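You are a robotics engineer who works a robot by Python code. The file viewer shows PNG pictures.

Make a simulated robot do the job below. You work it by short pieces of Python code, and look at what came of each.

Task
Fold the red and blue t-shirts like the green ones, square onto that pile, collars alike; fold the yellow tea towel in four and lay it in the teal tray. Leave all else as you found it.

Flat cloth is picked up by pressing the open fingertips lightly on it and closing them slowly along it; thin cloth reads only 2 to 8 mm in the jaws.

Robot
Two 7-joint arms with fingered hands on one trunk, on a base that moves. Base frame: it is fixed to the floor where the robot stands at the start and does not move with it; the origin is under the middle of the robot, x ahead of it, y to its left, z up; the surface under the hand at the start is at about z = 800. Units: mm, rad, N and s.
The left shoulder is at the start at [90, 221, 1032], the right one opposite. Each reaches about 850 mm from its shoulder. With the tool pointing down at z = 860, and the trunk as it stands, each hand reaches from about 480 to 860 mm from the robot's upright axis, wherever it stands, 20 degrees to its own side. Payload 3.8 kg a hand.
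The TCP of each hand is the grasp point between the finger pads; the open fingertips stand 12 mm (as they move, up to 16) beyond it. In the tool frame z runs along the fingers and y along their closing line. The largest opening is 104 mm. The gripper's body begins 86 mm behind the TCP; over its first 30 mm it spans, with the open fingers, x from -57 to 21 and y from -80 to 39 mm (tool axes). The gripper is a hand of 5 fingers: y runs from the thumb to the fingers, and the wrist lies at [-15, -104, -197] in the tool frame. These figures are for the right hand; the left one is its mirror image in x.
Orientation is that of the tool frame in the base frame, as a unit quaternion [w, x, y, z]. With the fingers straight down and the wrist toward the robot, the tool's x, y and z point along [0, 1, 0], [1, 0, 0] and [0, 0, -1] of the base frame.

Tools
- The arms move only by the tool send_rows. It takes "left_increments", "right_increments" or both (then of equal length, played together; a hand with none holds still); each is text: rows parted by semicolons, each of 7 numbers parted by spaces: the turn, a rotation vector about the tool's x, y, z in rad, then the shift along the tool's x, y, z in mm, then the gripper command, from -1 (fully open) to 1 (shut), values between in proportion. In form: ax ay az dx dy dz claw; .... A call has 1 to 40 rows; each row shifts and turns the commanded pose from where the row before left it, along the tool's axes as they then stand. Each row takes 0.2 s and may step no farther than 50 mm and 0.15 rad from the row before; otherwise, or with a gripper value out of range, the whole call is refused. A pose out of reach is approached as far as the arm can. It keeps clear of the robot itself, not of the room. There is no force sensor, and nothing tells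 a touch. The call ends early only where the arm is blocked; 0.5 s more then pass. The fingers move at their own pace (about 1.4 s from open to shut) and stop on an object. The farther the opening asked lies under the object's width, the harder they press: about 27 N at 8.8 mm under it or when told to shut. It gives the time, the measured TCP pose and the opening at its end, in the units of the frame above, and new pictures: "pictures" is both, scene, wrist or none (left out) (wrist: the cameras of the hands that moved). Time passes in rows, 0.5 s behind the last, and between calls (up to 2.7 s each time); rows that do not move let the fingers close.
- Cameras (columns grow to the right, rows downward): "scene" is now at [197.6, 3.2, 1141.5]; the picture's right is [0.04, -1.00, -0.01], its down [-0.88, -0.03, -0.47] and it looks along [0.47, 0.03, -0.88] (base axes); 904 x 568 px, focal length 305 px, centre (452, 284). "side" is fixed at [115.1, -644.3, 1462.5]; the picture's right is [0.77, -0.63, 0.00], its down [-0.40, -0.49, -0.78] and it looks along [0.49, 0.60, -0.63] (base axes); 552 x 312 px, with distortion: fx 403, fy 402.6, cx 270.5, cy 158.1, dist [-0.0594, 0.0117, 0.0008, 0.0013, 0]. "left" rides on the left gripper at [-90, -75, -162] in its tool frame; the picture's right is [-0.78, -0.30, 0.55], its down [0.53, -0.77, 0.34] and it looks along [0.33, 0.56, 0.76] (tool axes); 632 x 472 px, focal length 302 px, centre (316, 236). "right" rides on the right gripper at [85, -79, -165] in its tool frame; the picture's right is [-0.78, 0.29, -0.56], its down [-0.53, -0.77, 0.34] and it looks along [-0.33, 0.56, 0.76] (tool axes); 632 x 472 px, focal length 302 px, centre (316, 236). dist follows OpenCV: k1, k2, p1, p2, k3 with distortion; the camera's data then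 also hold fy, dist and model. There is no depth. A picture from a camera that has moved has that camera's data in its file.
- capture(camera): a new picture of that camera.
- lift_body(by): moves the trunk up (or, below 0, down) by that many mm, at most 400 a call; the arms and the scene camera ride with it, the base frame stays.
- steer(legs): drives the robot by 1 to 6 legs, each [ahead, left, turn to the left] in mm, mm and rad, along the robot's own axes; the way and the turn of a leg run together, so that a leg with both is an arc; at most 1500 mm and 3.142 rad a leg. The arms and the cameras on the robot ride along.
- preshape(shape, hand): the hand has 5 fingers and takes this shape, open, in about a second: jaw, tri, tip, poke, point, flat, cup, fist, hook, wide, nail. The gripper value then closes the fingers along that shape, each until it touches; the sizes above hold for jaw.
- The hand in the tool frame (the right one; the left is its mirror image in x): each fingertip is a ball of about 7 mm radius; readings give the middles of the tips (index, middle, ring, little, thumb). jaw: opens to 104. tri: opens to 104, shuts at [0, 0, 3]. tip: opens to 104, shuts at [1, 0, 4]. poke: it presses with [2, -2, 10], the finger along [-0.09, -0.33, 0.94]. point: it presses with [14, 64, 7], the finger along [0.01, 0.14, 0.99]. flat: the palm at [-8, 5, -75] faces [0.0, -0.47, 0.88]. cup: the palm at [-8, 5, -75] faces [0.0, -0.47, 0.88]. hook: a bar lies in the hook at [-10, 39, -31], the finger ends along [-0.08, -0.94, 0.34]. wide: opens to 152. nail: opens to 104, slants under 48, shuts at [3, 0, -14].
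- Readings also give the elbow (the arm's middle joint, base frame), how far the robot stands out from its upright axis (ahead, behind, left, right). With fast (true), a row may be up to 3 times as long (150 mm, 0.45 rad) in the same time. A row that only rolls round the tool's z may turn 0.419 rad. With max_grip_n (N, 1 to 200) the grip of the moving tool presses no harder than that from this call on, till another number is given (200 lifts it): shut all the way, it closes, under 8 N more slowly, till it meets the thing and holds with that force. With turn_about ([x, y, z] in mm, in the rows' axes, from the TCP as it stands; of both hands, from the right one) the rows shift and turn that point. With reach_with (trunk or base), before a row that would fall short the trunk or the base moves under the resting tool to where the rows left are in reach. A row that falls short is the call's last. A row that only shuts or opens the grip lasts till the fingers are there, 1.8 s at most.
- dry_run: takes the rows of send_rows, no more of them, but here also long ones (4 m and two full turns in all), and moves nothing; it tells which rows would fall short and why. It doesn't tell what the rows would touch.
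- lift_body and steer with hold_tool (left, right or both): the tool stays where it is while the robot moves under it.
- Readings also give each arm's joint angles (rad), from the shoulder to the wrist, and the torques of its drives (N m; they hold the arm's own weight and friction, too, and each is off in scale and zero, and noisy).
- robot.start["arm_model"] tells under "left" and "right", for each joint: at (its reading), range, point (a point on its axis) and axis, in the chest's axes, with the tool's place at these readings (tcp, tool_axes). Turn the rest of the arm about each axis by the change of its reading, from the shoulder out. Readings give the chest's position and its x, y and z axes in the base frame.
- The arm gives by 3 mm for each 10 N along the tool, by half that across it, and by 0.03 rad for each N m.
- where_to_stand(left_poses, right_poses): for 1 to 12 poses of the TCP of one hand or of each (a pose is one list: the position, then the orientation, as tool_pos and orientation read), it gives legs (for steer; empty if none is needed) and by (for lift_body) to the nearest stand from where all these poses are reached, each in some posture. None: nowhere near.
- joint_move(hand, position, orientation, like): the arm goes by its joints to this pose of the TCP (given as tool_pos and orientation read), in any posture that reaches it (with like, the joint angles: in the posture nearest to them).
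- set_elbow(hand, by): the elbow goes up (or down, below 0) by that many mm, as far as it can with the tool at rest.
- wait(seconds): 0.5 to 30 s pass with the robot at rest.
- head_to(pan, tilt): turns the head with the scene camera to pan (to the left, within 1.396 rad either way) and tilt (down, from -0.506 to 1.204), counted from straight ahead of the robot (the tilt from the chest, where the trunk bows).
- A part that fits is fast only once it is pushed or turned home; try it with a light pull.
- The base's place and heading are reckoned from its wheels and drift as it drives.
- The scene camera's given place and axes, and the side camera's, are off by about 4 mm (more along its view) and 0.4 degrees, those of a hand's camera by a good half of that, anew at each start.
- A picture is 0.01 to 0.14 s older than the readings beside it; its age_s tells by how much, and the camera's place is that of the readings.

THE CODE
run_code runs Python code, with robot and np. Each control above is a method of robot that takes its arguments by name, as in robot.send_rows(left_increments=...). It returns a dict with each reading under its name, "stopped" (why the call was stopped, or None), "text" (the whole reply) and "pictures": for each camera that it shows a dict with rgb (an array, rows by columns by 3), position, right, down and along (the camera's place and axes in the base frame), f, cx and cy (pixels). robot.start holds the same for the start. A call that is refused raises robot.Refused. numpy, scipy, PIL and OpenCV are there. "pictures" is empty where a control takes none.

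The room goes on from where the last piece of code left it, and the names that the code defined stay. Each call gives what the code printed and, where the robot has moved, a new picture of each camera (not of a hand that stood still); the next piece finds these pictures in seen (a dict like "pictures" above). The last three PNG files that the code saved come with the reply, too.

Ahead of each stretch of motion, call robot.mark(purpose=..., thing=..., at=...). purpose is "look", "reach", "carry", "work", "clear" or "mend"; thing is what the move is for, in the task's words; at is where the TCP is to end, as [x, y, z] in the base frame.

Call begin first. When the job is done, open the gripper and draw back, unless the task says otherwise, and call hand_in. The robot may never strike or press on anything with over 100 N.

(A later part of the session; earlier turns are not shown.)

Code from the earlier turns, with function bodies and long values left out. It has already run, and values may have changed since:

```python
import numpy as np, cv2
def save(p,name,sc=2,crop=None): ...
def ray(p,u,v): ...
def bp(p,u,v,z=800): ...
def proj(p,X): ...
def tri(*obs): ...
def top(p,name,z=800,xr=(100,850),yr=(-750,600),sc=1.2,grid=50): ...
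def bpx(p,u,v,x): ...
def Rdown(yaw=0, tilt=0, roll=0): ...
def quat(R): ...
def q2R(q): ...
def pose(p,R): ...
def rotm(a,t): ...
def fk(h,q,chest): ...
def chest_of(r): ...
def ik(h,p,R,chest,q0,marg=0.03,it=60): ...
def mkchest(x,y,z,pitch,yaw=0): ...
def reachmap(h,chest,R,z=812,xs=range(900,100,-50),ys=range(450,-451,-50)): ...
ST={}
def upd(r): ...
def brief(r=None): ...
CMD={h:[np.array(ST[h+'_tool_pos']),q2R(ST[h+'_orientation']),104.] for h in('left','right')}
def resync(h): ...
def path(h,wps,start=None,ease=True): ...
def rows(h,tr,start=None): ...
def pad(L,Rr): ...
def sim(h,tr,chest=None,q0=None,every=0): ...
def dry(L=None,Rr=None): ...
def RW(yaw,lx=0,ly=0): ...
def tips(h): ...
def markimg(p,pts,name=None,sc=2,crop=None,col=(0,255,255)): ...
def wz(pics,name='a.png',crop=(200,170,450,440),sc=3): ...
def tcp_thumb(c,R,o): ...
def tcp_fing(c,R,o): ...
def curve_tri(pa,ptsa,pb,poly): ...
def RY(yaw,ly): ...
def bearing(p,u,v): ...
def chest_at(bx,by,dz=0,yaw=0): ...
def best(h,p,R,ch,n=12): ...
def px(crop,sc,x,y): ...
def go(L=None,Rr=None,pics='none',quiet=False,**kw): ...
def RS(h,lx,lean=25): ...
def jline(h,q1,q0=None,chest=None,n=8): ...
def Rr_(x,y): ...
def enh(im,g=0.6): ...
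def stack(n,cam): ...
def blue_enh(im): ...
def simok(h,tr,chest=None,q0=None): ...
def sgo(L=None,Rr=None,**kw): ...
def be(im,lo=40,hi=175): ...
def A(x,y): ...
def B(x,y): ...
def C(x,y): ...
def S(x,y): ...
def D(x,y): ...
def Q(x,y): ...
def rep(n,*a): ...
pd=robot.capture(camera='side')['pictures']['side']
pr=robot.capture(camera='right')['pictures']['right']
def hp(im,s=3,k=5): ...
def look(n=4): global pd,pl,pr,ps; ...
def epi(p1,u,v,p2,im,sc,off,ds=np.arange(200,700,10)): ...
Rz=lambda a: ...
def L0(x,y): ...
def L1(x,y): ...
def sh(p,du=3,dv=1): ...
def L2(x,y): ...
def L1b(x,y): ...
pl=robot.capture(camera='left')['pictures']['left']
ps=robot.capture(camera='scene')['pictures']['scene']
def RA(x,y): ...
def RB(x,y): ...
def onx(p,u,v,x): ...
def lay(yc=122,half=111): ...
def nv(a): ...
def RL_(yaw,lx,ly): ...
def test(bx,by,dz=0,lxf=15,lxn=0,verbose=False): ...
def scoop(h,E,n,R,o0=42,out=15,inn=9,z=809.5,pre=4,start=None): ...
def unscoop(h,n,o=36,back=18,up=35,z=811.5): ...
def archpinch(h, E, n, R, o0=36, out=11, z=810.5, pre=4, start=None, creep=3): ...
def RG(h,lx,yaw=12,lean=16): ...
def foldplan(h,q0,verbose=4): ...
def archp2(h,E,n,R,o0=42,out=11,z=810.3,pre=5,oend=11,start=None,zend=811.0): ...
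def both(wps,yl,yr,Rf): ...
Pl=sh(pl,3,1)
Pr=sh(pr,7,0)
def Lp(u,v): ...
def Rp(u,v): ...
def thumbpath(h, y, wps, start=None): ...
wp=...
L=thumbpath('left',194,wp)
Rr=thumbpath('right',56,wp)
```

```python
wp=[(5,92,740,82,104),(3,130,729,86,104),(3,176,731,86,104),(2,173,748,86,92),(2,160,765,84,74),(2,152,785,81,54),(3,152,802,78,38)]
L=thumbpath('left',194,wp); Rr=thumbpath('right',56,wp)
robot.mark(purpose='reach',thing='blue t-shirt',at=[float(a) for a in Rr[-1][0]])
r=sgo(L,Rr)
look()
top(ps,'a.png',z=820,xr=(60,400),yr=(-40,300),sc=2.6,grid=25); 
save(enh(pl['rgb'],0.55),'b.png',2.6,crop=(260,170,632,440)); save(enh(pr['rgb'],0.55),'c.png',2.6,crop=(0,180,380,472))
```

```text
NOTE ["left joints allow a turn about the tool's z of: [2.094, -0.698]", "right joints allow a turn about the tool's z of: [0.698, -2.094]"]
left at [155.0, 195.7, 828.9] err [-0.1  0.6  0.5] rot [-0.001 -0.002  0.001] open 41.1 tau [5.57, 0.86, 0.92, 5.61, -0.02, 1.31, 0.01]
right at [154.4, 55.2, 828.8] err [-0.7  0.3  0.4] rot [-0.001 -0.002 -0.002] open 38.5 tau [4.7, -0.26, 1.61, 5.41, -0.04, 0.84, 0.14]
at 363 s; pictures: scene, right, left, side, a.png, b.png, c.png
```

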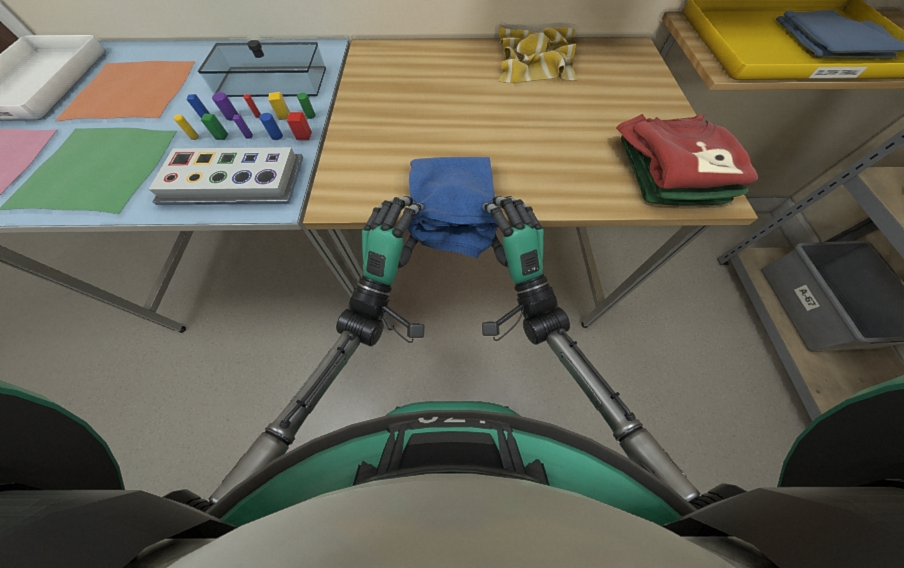

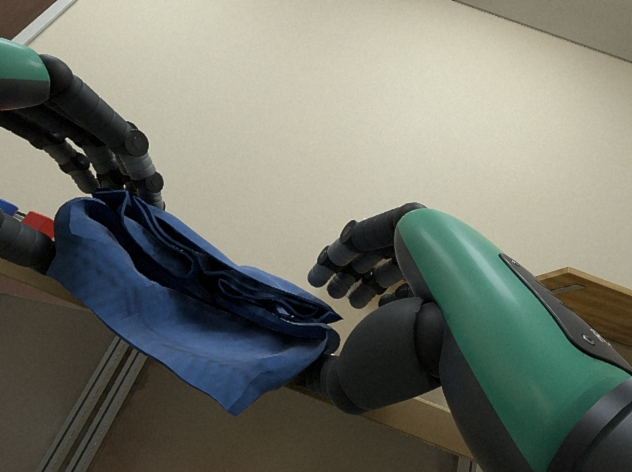

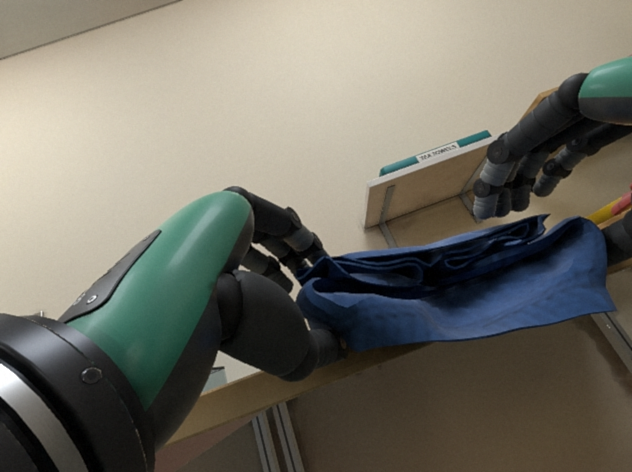

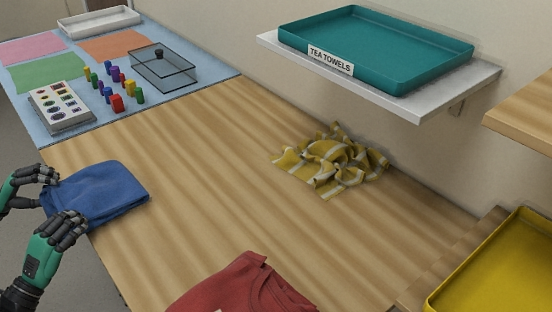

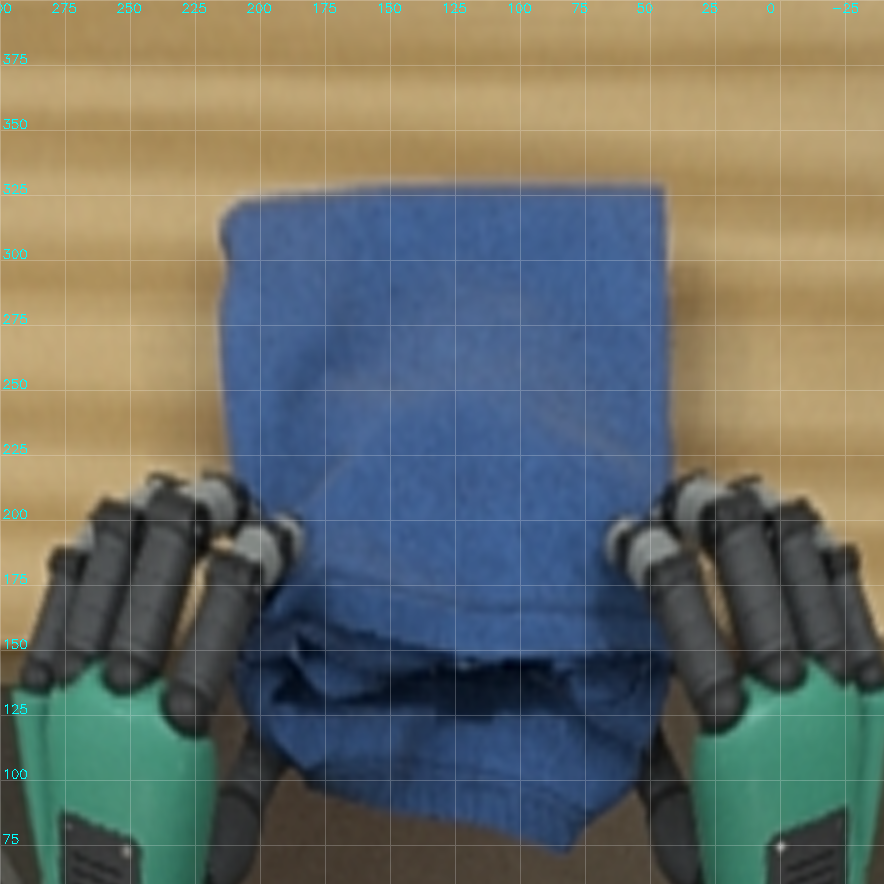

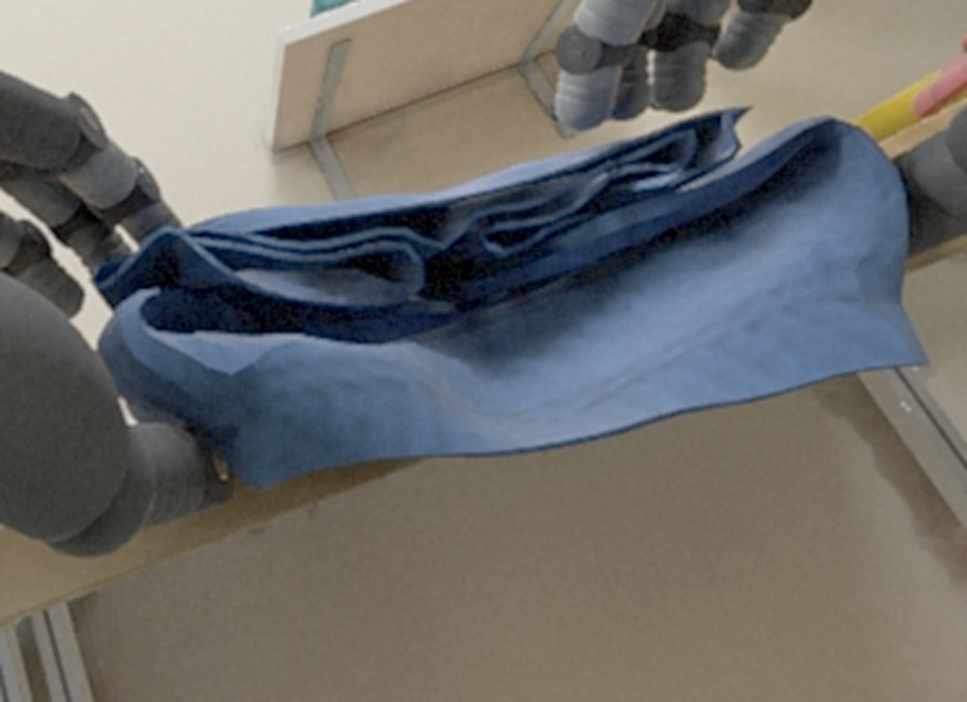

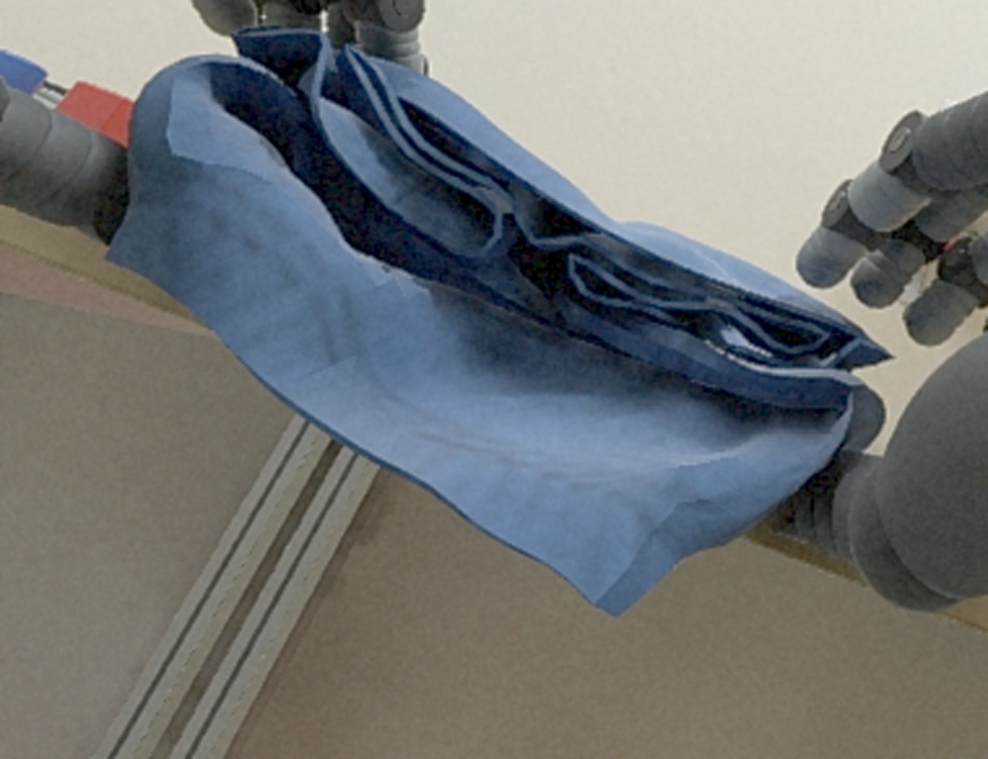

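```python
def closeon(h,y):
    p,R,o=CMD[h]; c0=p+R@np.array([0,-(o/2+7.5),2.7])
    t=path(h,[(6,(154,y,806),RS(h,77),0)],start=[c0,R,o])
    tr=[[tcp_thumb(c,R,max(o,12)),R,o] for c,R,o in t]; return tr+[tr[-1]]*2
L=closeon('left',192); Rr=closeon('right',58)
robot.mark(purpose='reach',thing='blue t-shirt',at=[float(a) for a in Rr[-1][0]])
r=sgo(L,Rr,max_grip_n=18)
look(); print(tips('left').round(),tips('right').round())
top(ps,'a.png',z=820,xr=(60,400),yr=(-40,300),sc=2.6,grid=25); 
save(enh(pl['rgb'],0.55),'b.png',2.6,crop=(260,170,632,440)); save(enh(pr['rgb'],0.55),'c.png',2.6,crop=(0,180,380,472))
```

```text
NOTE ["left joints allow a turn about the tool's z of: [2.094, -0.524]", "right joints allow a turn about the tool's z of: [0.698, -2.094]"]
left at [154.2, 193.5, 820.0] err [-0.5  0.4  0.3] rot [-0.002 -0.005  0.   ] open 14.1 tau [4.98, 1.05, 1.51, 5.72, 0.02, 1.22, -0.03]
right at [154.4, 56.8, 820.0] err [-0.3 -0.1  0.3] rot [ 0.    -0.002 -0.001] open 11.5 tau [4.67, -0.02, 1.65, 5.47, 0.01, 0.77, 0.13]
[[158. 187. 833.]
 [164. 202. 831.]
 [167. 218. 827.]
 [165. 238. 830.]
 [151. 192. 816.]] [[159.  65. 835.]
 [165.  48. 831.]
 [167.  32. 827.]
 [164.  13. 830.]
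 [153.  59. 816.]]
at 365 s; pictures: scene, right, left, side, a.png, b.png, c.png
```

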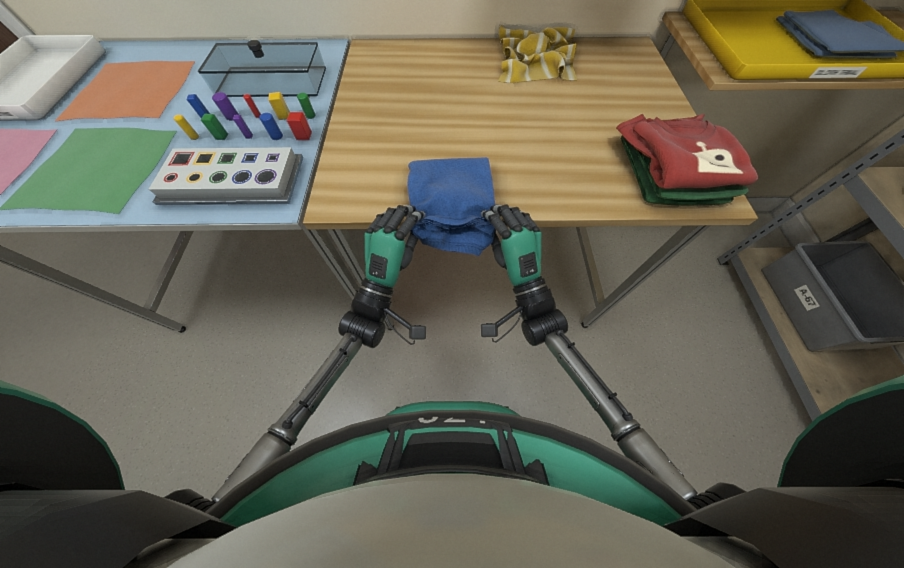

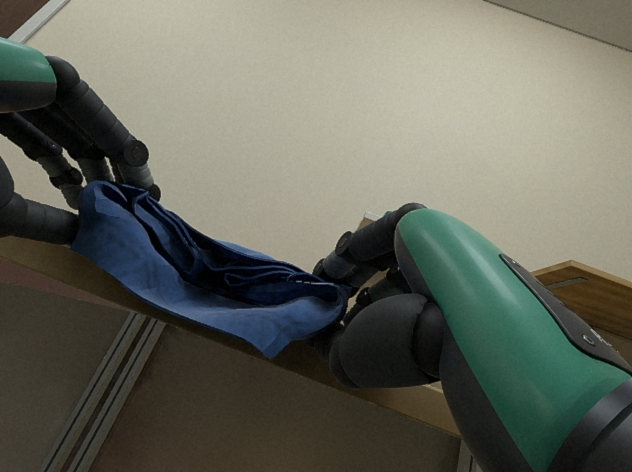

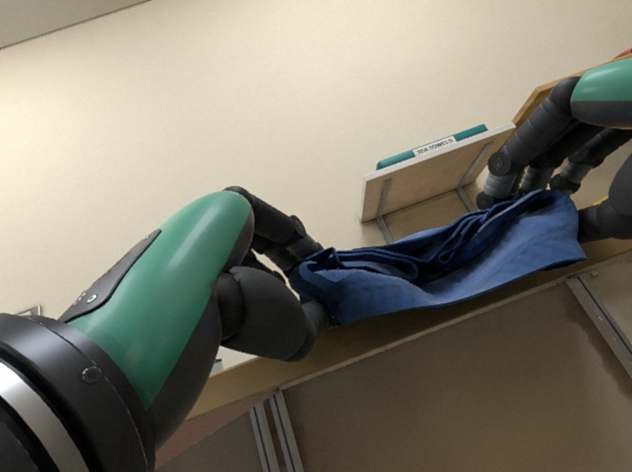

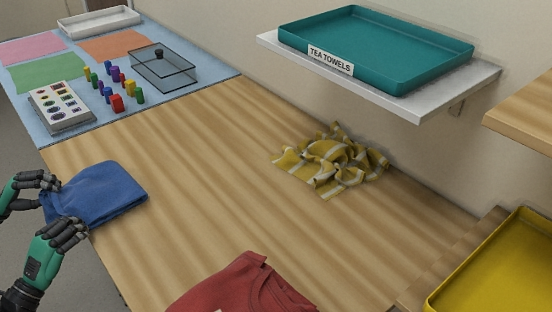

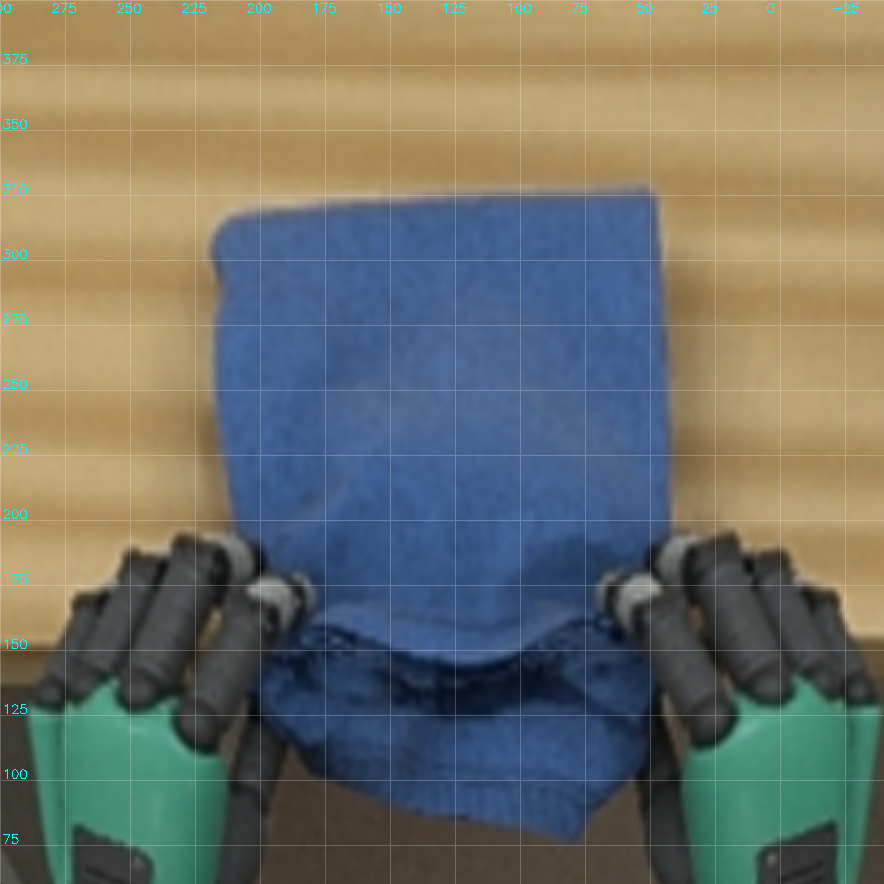

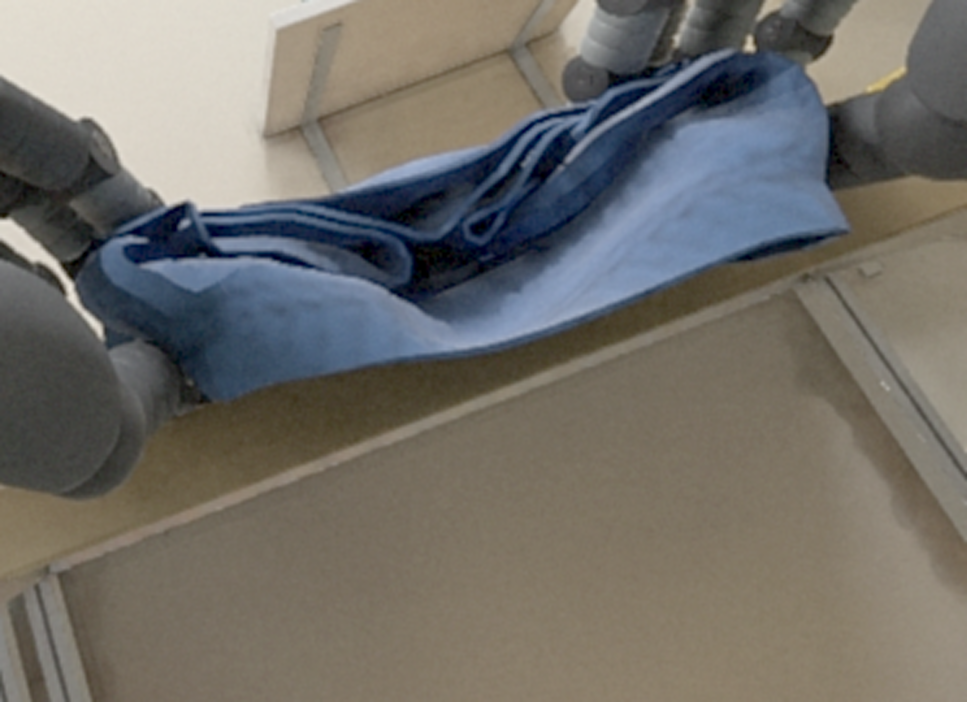

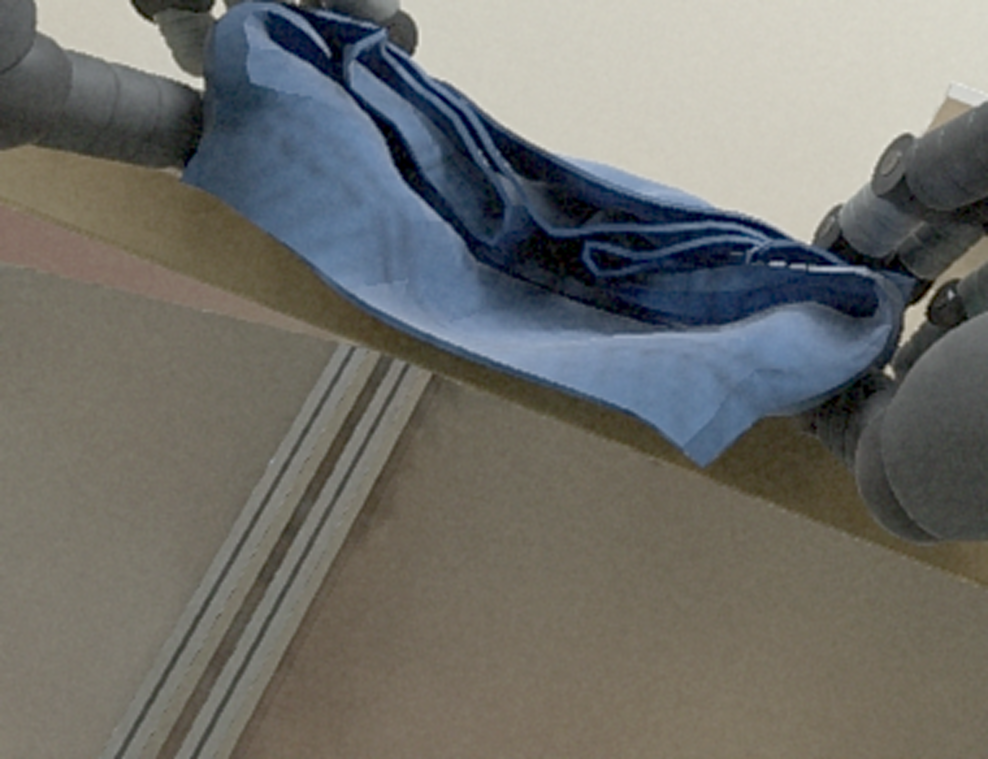

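```python
RS_=lambda h,lx: RS(h,lx)
wp=[(3,158,850,(70,),0),(4,165,915,(50,),0),(4,160,985,(26,),0),(6,112,1085,(4,),0)]
L,Rr=both(wp,194,56,RS_)
qLl=sim('left',L,every=4); qRl=sim('right',Rr); dry(L,Rr)
ch2=chest_at(-240,-347)
for h,q in (('left',qLl),('right',qRl)):
    y=-352+(69 if h=='left' else -69)
    t=path(h,[(3,(198,y,1048),RS(h,0),0),(4,(250,y,1030),RS(h,-12),0),(4,(310,y,985),RS(h,-28),0),(4,(350,y,925),RS(h,-44),0),(4,(400,y,930),RS(h,-40),60)],start=[np.array([212,y,1085.]),RS(h,4),0])
    sim(h,t,ch2,q,every=3)
```

```text
0 [156. 194. 828.] [-0.1   0.23 -0.38  1.61  0.15  0.65  0.1 ] elb [-327.  405.  882.] wr [-38. 291. 773.]
4 [162. 194. 880.] [-0.18  0.22 -0.3   1.98  0.22  0.1   0.1 ] elb [-348.  404.  886.] wr [-39. 291. 876.]
8 [164. 194. 950.] [-0.05  0.03 -0.21  2.29  0.2  -0.76  0.17] elb [-314.  353.  876.] wr [ -25.  291. 1021.]
12 [ 151.  194. 1019.] [ 0.32 -0.09 -0.18  2.35  0.15 -1.53  0.33] elb [-205.  318.  890.] wr [  -3.  291. 1149.]
16 [ 112.  194. 1085.] [ 0.75  0.18 -0.26  2.31  0.51 -1.98  0.81] elb [-100.  395.  952.] wr [  -4.  291. 1250.]
left sim bad [] min elbow z 875 q end [ 0.75  0.18 -0.26  2.31  0.51 -1.98  0.81]
right sim bad [] min elbow z 875 q end [ 0.74  0.18 -0.24  2.31  0.52 -1.98  0.79]
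left 17 max step [19.995  0.105]
right 17 max step [19.995  0.105]
every row is in reach
left fingertips at the last pose, as now bent (base frame): [[126.0, 188.0, 1087.0], [125.0, 203.0, 1079.0], [122.0, 219.0, 1075.0], [123.0, 239.0, 1079.0], [107.0, 194.0, 1086.0]]
right fingertips at the last pose, as now bent (base frame): [[126.0, 63.0, 1085.0], [125.0, 48.0, 1079.0], [121.0, 32.0, 1075.0], [124.0, 12.0, 1079.0], [107.0, 58.0, 1086.0]]
0 [ 203. -283. 1070.] [ 0.7   0.19 -0.27  2.33  0.51 -1.97  0.82] elb [-12. -79. 943.] wr [  91. -186. 1237.]
3 [ 204. -283. 1043.] [ 0.66  0.18 -0.27  2.28  0.52 -1.98  0.82] elb [-21. -80. 936.] wr [ 108. -186. 1220.]
6 [ 250. -283. 1030.] [ 0.79  0.16 -0.27  2.    0.59 -1.97  0.81] elb [  8. -86. 960.] wr [ 184. -186. 1220.]
9 [ 296. -283.  998.] [ 0.92  0.12 -0.28  1.62  0.63 -1.96  0.75] elb [ 34. -99. 987.] wr [ 271. -186. 1198.]
12 [ 330. -283.  949.] [ 1.05  0.07 -0.29  1.2   0.65 -1.9   0.67] elb [  55. -113. 1016.] wr [ 347. -186. 1149.]
15 [ 361. -283.  925.] [ 1.26  0.01 -0.31  0.71  0.65 -1.79  0.56] elb [  82. -132. 1071.] wr [ 403. -186. 1122.]
18 [ 400. -283.  930.] [ 1.45 -0.04 -0.31  0.34  0.63 -1.61  0.44] elb [  97. -160. 1168.] wr [ 423. -186. 1130.]
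left sim bad [(18, np.float64(0.026))] min elbow z 933 q end [ 1.45 -0.04 -0.31  0.34  0.63 -1.61  0.44]
0 [ 203. -421. 1070.] [ 0.69  0.19 -0.24  2.34  0.52 -1.97  0.8 ] elb [ -15. -617.  942.] wr [  91. -518. 1237.]
3 [ 204. -421. 1043.] [ 0.65  0.2  -0.24  2.29  0.55 -1.98  0.81] elb [ -23. -619.  936.] wr [ 108. -518. 1220.]
6 [ 250. -421. 1030.] [ 0.79  0.18 -0.25  2.    0.61 -1.98  0.8 ] elb [   7. -614.  960.] wr [ 184. -518. 1220.]
9 [ 296. -421.  998.] [ 0.92  0.14 -0.27  1.63  0.65 -1.96  0.75] elb [  33. -602.  987.] wr [ 271. -518. 1198.]
12 [ 330. -421.  949.] [ 1.04  0.1  -0.29  1.2   0.66 -1.9   0.67] elb [  55. -588. 1015.] wr [ 347. -518. 1150.]
15 [ 361. -421.  925.] [ 1.25  0.03 -0.31  0.71  0.66 -1.79  0.55] elb [  81. -568. 1070.] wr [ 403. -518. 1122.]
18 [ 400. -421.  930.] [ 1.47 -0.03 -0.32  0.32  0.65 -1.6   0.42] elb [  97. -539. 1169.] wr [ 423. -518. 1130.]
right sim bad [(18, np.float64(0.023))] min elbow z 932 q end [ 1.47 -0.03 -0.32  0.32  0.65 -1.6   0.42]
at 365 s; pictures: scene, side
```

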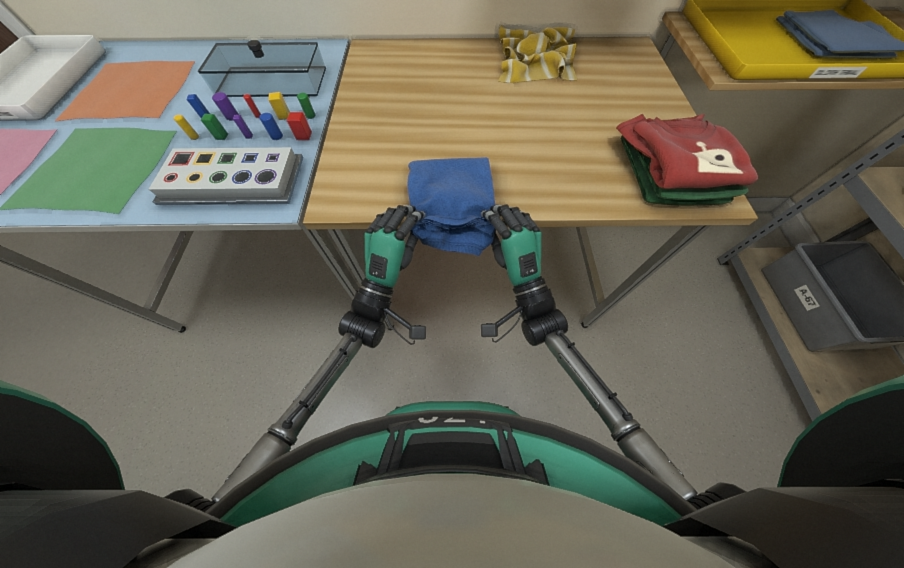

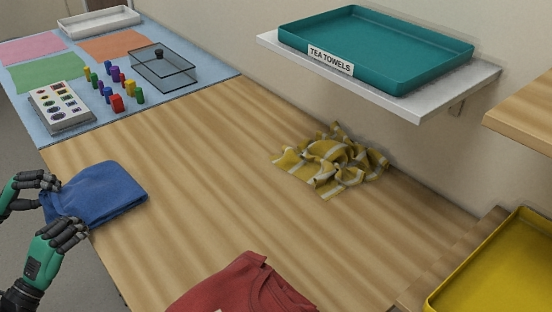

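```python
wp=[(3,158,850,(70,),0),(4,165,915,(51,),0),(4,158,985,(29,),0),(7,104,1086,(9,),0)]
L,Rr=both(wp,195,55,RS_)
robot.mark(purpose='carry',thing='blue t-shirt',at=[104,55,1086])
r=sgo(L,Rr)
print(ST['left_joint angles'],ST['right_joint angles'],ST['left_elbow'],ST['right_elbow'])
look()
save(enh(ps['rgb'],0.7),'a.png',3.5,crop=(300,0,600,260)); save(enh(pl['rgb'],0.6),'b.png',1.6); save(enh(pr['rgb'],0.6),'c.png',1.6)
```

```text
NOTE ["left joints allow a turn about the tool's z of: [4.189, -1.745]", "right joints allow a turn about the tool's z of: [1.745, -4.189]"]
left at [103.1, 196.4, 1086.5] err [-0.9  1.4  0.5] rot [-0.004 -0.003 -0.003] open 7.8 tau [10.32, 1.29, 3.17, 1.76, -0.13, 0.97, -0.01]
right at [103.2, 54.6, 1085.5] err [-0.8 -0.4 -0.5] rot [ 0.003 -0.004 -0.001] open 6.7 tau [10.24, 0.08, 3.12, 2.05, -0.2, 0.64, 0.11]
[0.7, 0.262, -0.279, 2.407, 0.517, -1.894, 0.841] [0.7, 0.283, -0.272, 2.405, 0.541, -1.881, 0.845] [-111.9, 416.0, 946.0] [-115.9, -167.0, 946.9]
at 370 s; pictures: scene, right, left, side, a.png, b.png, c.png
```

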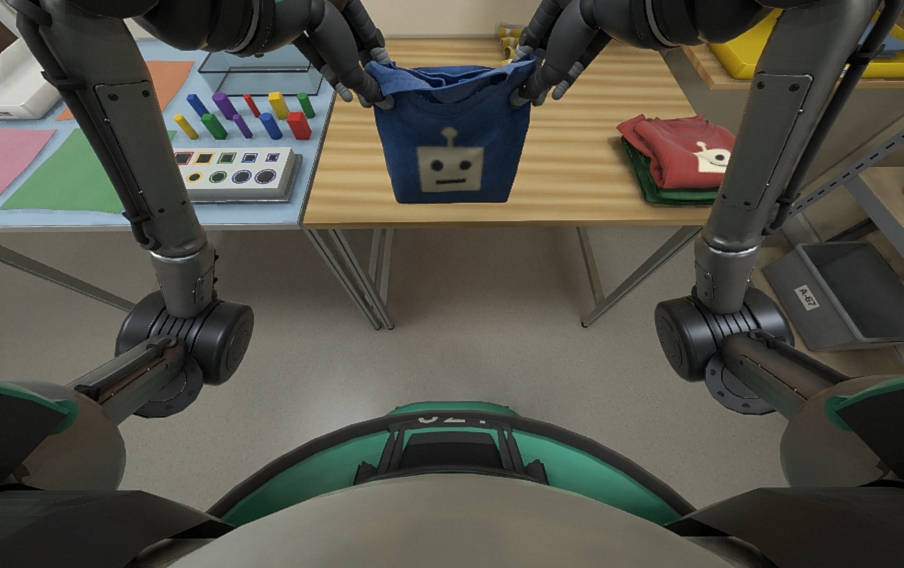

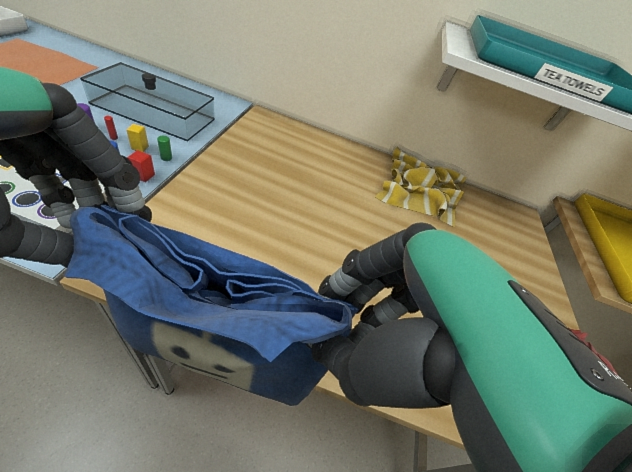

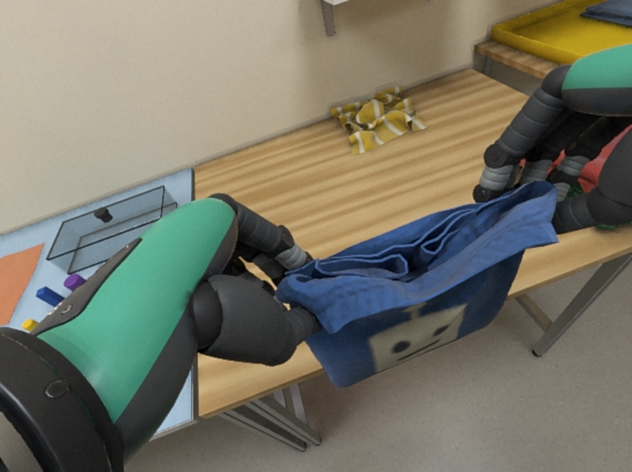

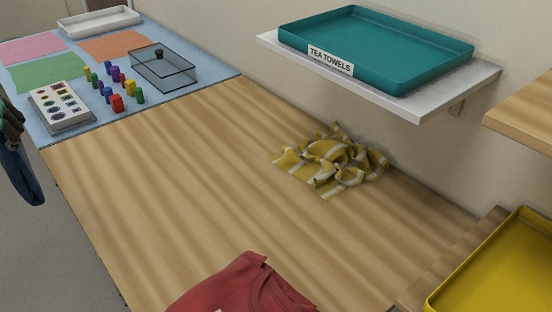

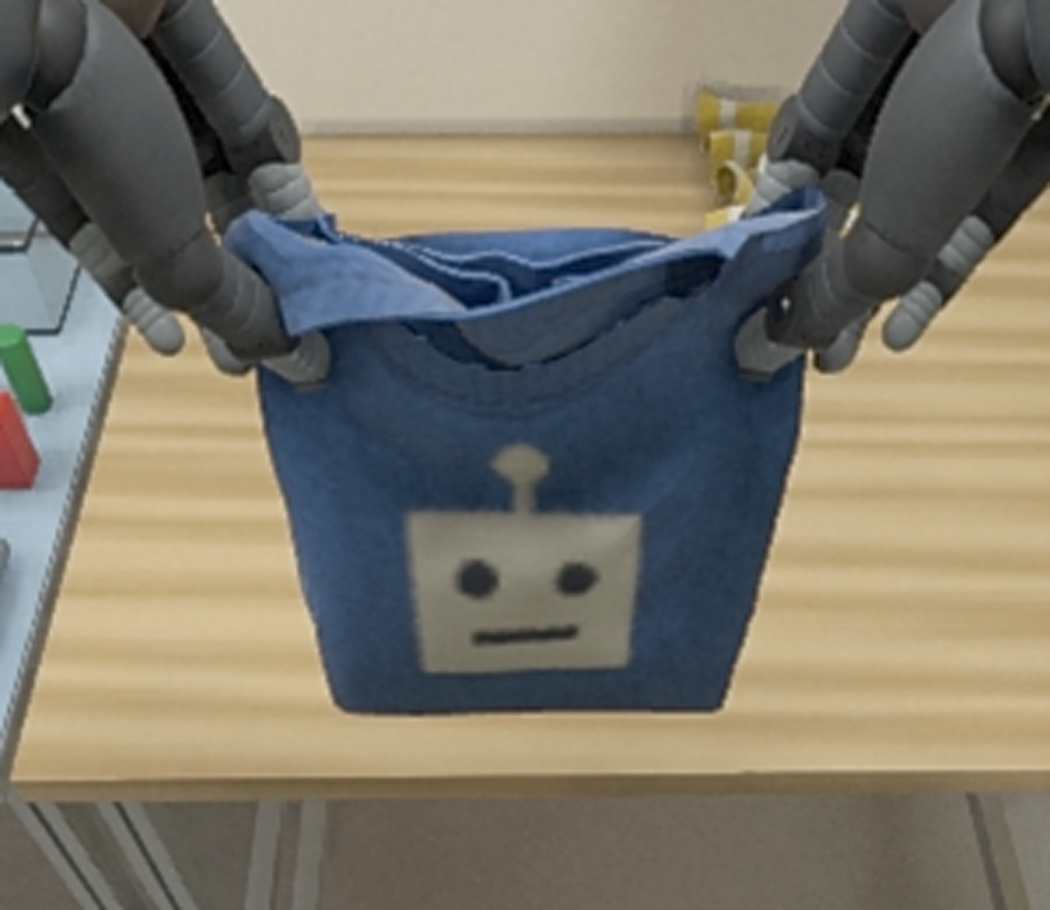

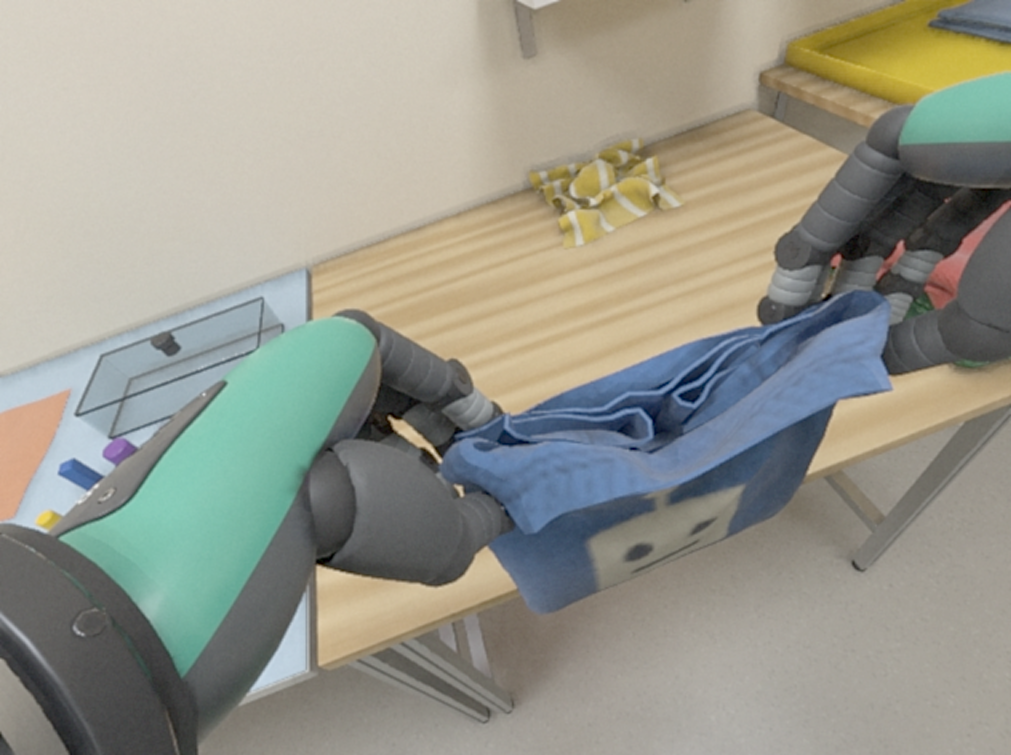

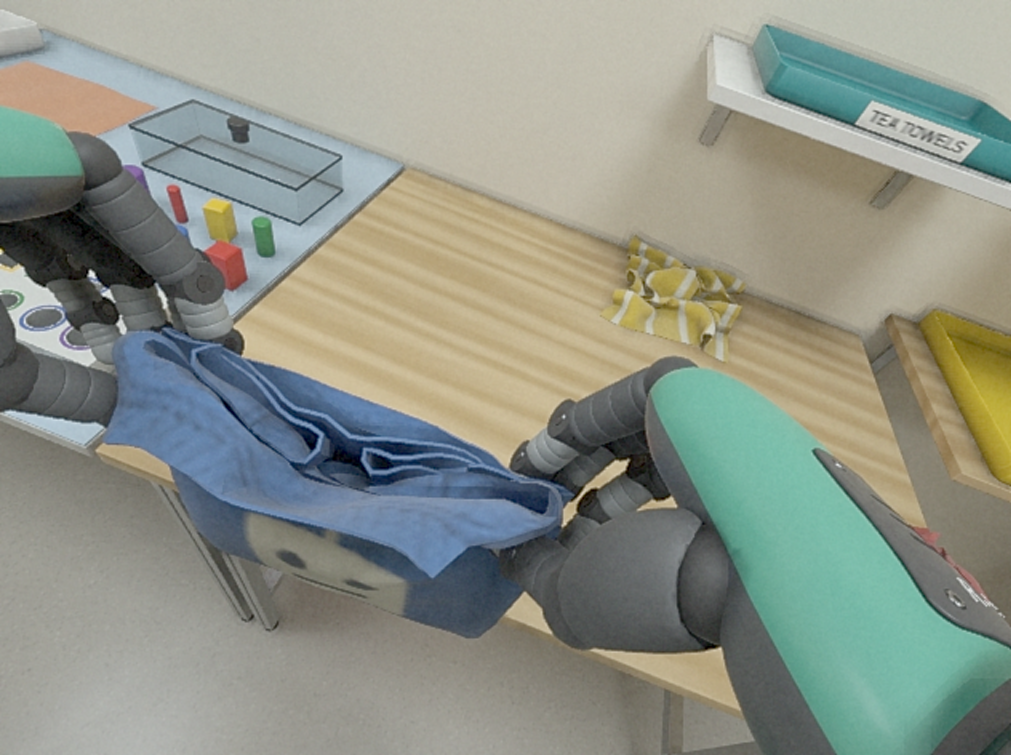

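```python
for u,v in ((397,203),(506,203)): print(onx(ps,u,v,100))
print(tri((ps,506,203),(pd,36,206)))
assert onx(ps,506,203,100)[2]>905
robot.mark(purpose='carry',thing='blue t-shirt',at=[212,-422,1086])
r=upd(robot.steer(legs=[[112,-476,0.008]])); print(r['stopped'],ST['robot x, y, heading'],ST['left_tool_pos'],ST['right_tool_pos'],ST['left_opening'],ST['right_opening'])
resync('left');resync('right')
look()
save(enh(ps['rgb'],0.7),'a.png',3.5,crop=(300,30,600,290))
```

```text
[100.         209.13157443 929.10439195]
[100.          45.3243133  928.17093816]
(array([104. ,  43.8, 922.6]), [array([0.2, 0.5]), array([ 0.2, -0.4])])
None [-227.3, -345.5, -0.005] [212.5, -276.5, 1086.4] [212.9, -418.1, 1086.2] 4.4 6.7
at 373 s; pictures: scene, right, left, side, a.png
```

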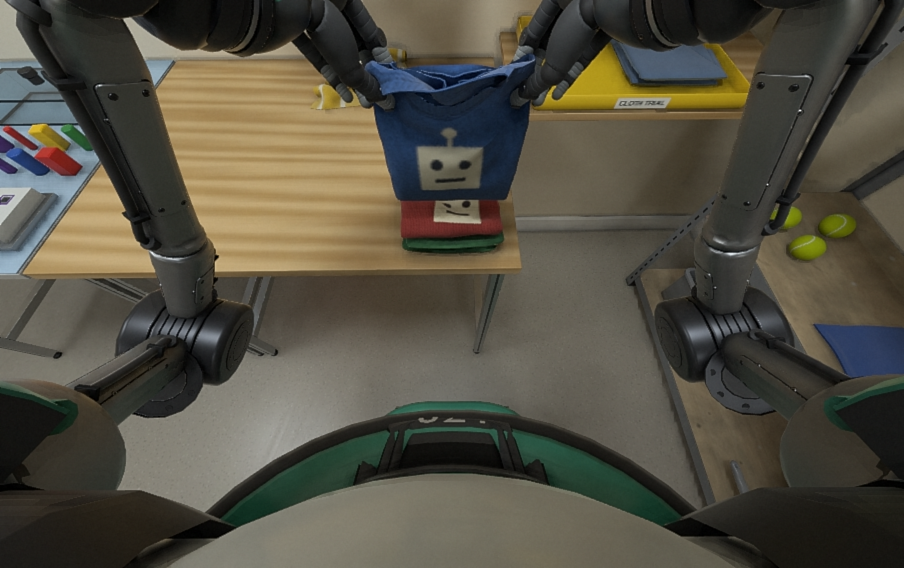

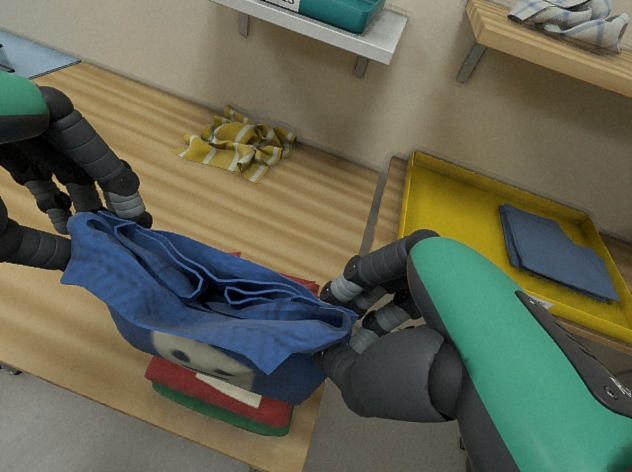

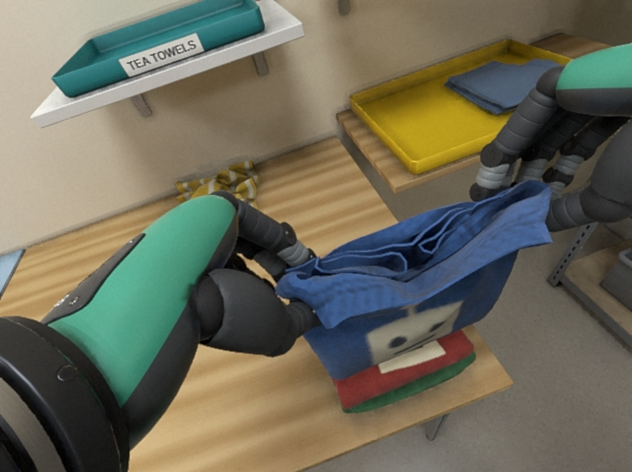

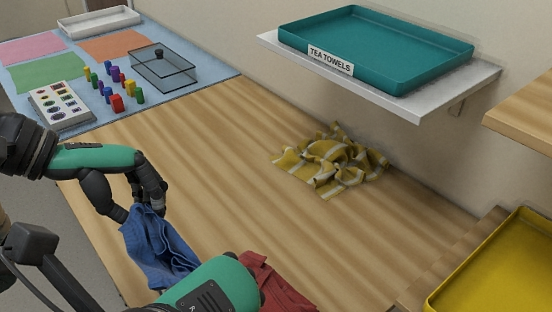

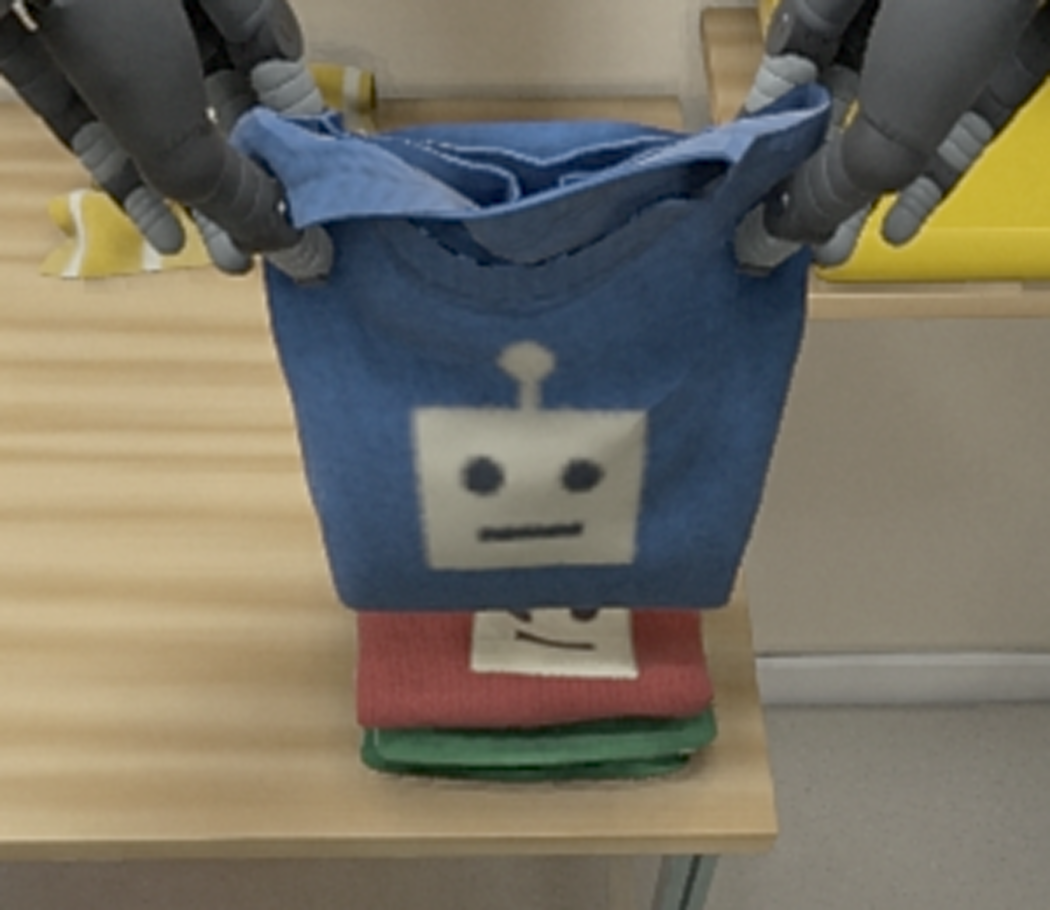

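```python
def S(u,v): return (300+u/3.5,30+v/3.5)
print('table corner',bp(ps,*S(777,835),801), bp(ps,*S(10,838),801))
print('green bottom L,R',bp(ps,*S(368,768),806),bp(ps,*S(692,760),806))
print('green top L,R',bp(ps,*S(375,745),828),bp(ps,*S(717,735),828))
print('red L,R',bp(ps,*S(358,715),858),bp(ps,*S(714,695),858))
print('blue fold',onx(ps,*S(345,605),208),onx(ps,*S(728,603),208))
Pl=sh(pl,3,1); Pr=sh(pr,7,0)
print('red near L',tri((ps,*S(360,718)),(Pr,146,376)),tri((ps,*S(360,718)),(Pl,344,408)))
print('red near R',tri((ps,*S(712,700)),(Pr,287,424)),tri((ps,*S(712,700)),(Pl,473,349)))
print('print corner L',tri((ps,*S(472,670)),(Pr,197,378)),tri((ps,*S(472,670)),(Pl,382,373)))
print('print corner R',tri((ps,*S(637,676)),(Pr,257,407)),tri((ps,*S(637,676)),(Pl,445,353)))
save(enh(pl['rgb'],0.6),'b.png',4,crop=(290,250,530,440)); save(enh(pr['rgb'],0.6),'c.png',4,crop=(100,270,350,460))
```

```text
table corner [ 169.49184602 -474.65021782  801.        ] [168.44181135 -76.97712192 801.        ]
green bottom L,R [ 208.05422435 -260.43661056  806.        ] [ 212.82848162 -432.90222909  806.        ]
green top L,R [ 207.49041367 -267.06220664  828.        ] [ 213.39041518 -442.88270399  828.        ]
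red L,R [ 204.24198026 -262.92581581  858.        ] [ 215.97737272 -436.97712982  858.        ]
blue fold [ 208.         -267.67032996  931.00941867] [ 208.         -431.0584893   931.92480471]
red near L (array([ 201.4, -266.1,  858.1]), [array([1.2, 0.5]), array([-1.4, -1.2])]) (array([ 199.6, -263.8,  861.6]), [array([-0.6,  0.1]), array([ 0.7, -0.6])])
red near R (array([ 207.9, -436. ,  864.4]), [array([0.9, 0.1]), array([-1.2, -0.8])]) (array([ 210.1, -433.2,  860.2]), [array([-1.2,  0.6]), array([ 1.3, -1.3])])
print corner L (array([ 214.3, -322.1,  878. ]), [array([1.8, 0.6]), array([-2.2, -1.8])]) (array([ 215.4, -318.5,  877.9]), [array([-0.3,  0.1]), array([ 0.4, -0.4])])
print corner R (array([ 208.4, -398. ,  882. ]), [array([0.8, 0.2]), array([-1. , -0.8])]) (array([ 212.1, -395.9,  876.7]), [array([-0.8,  0.4]), array([ 0.9, -0.9])])
at 373 s; pictures: b.png, c.png
```

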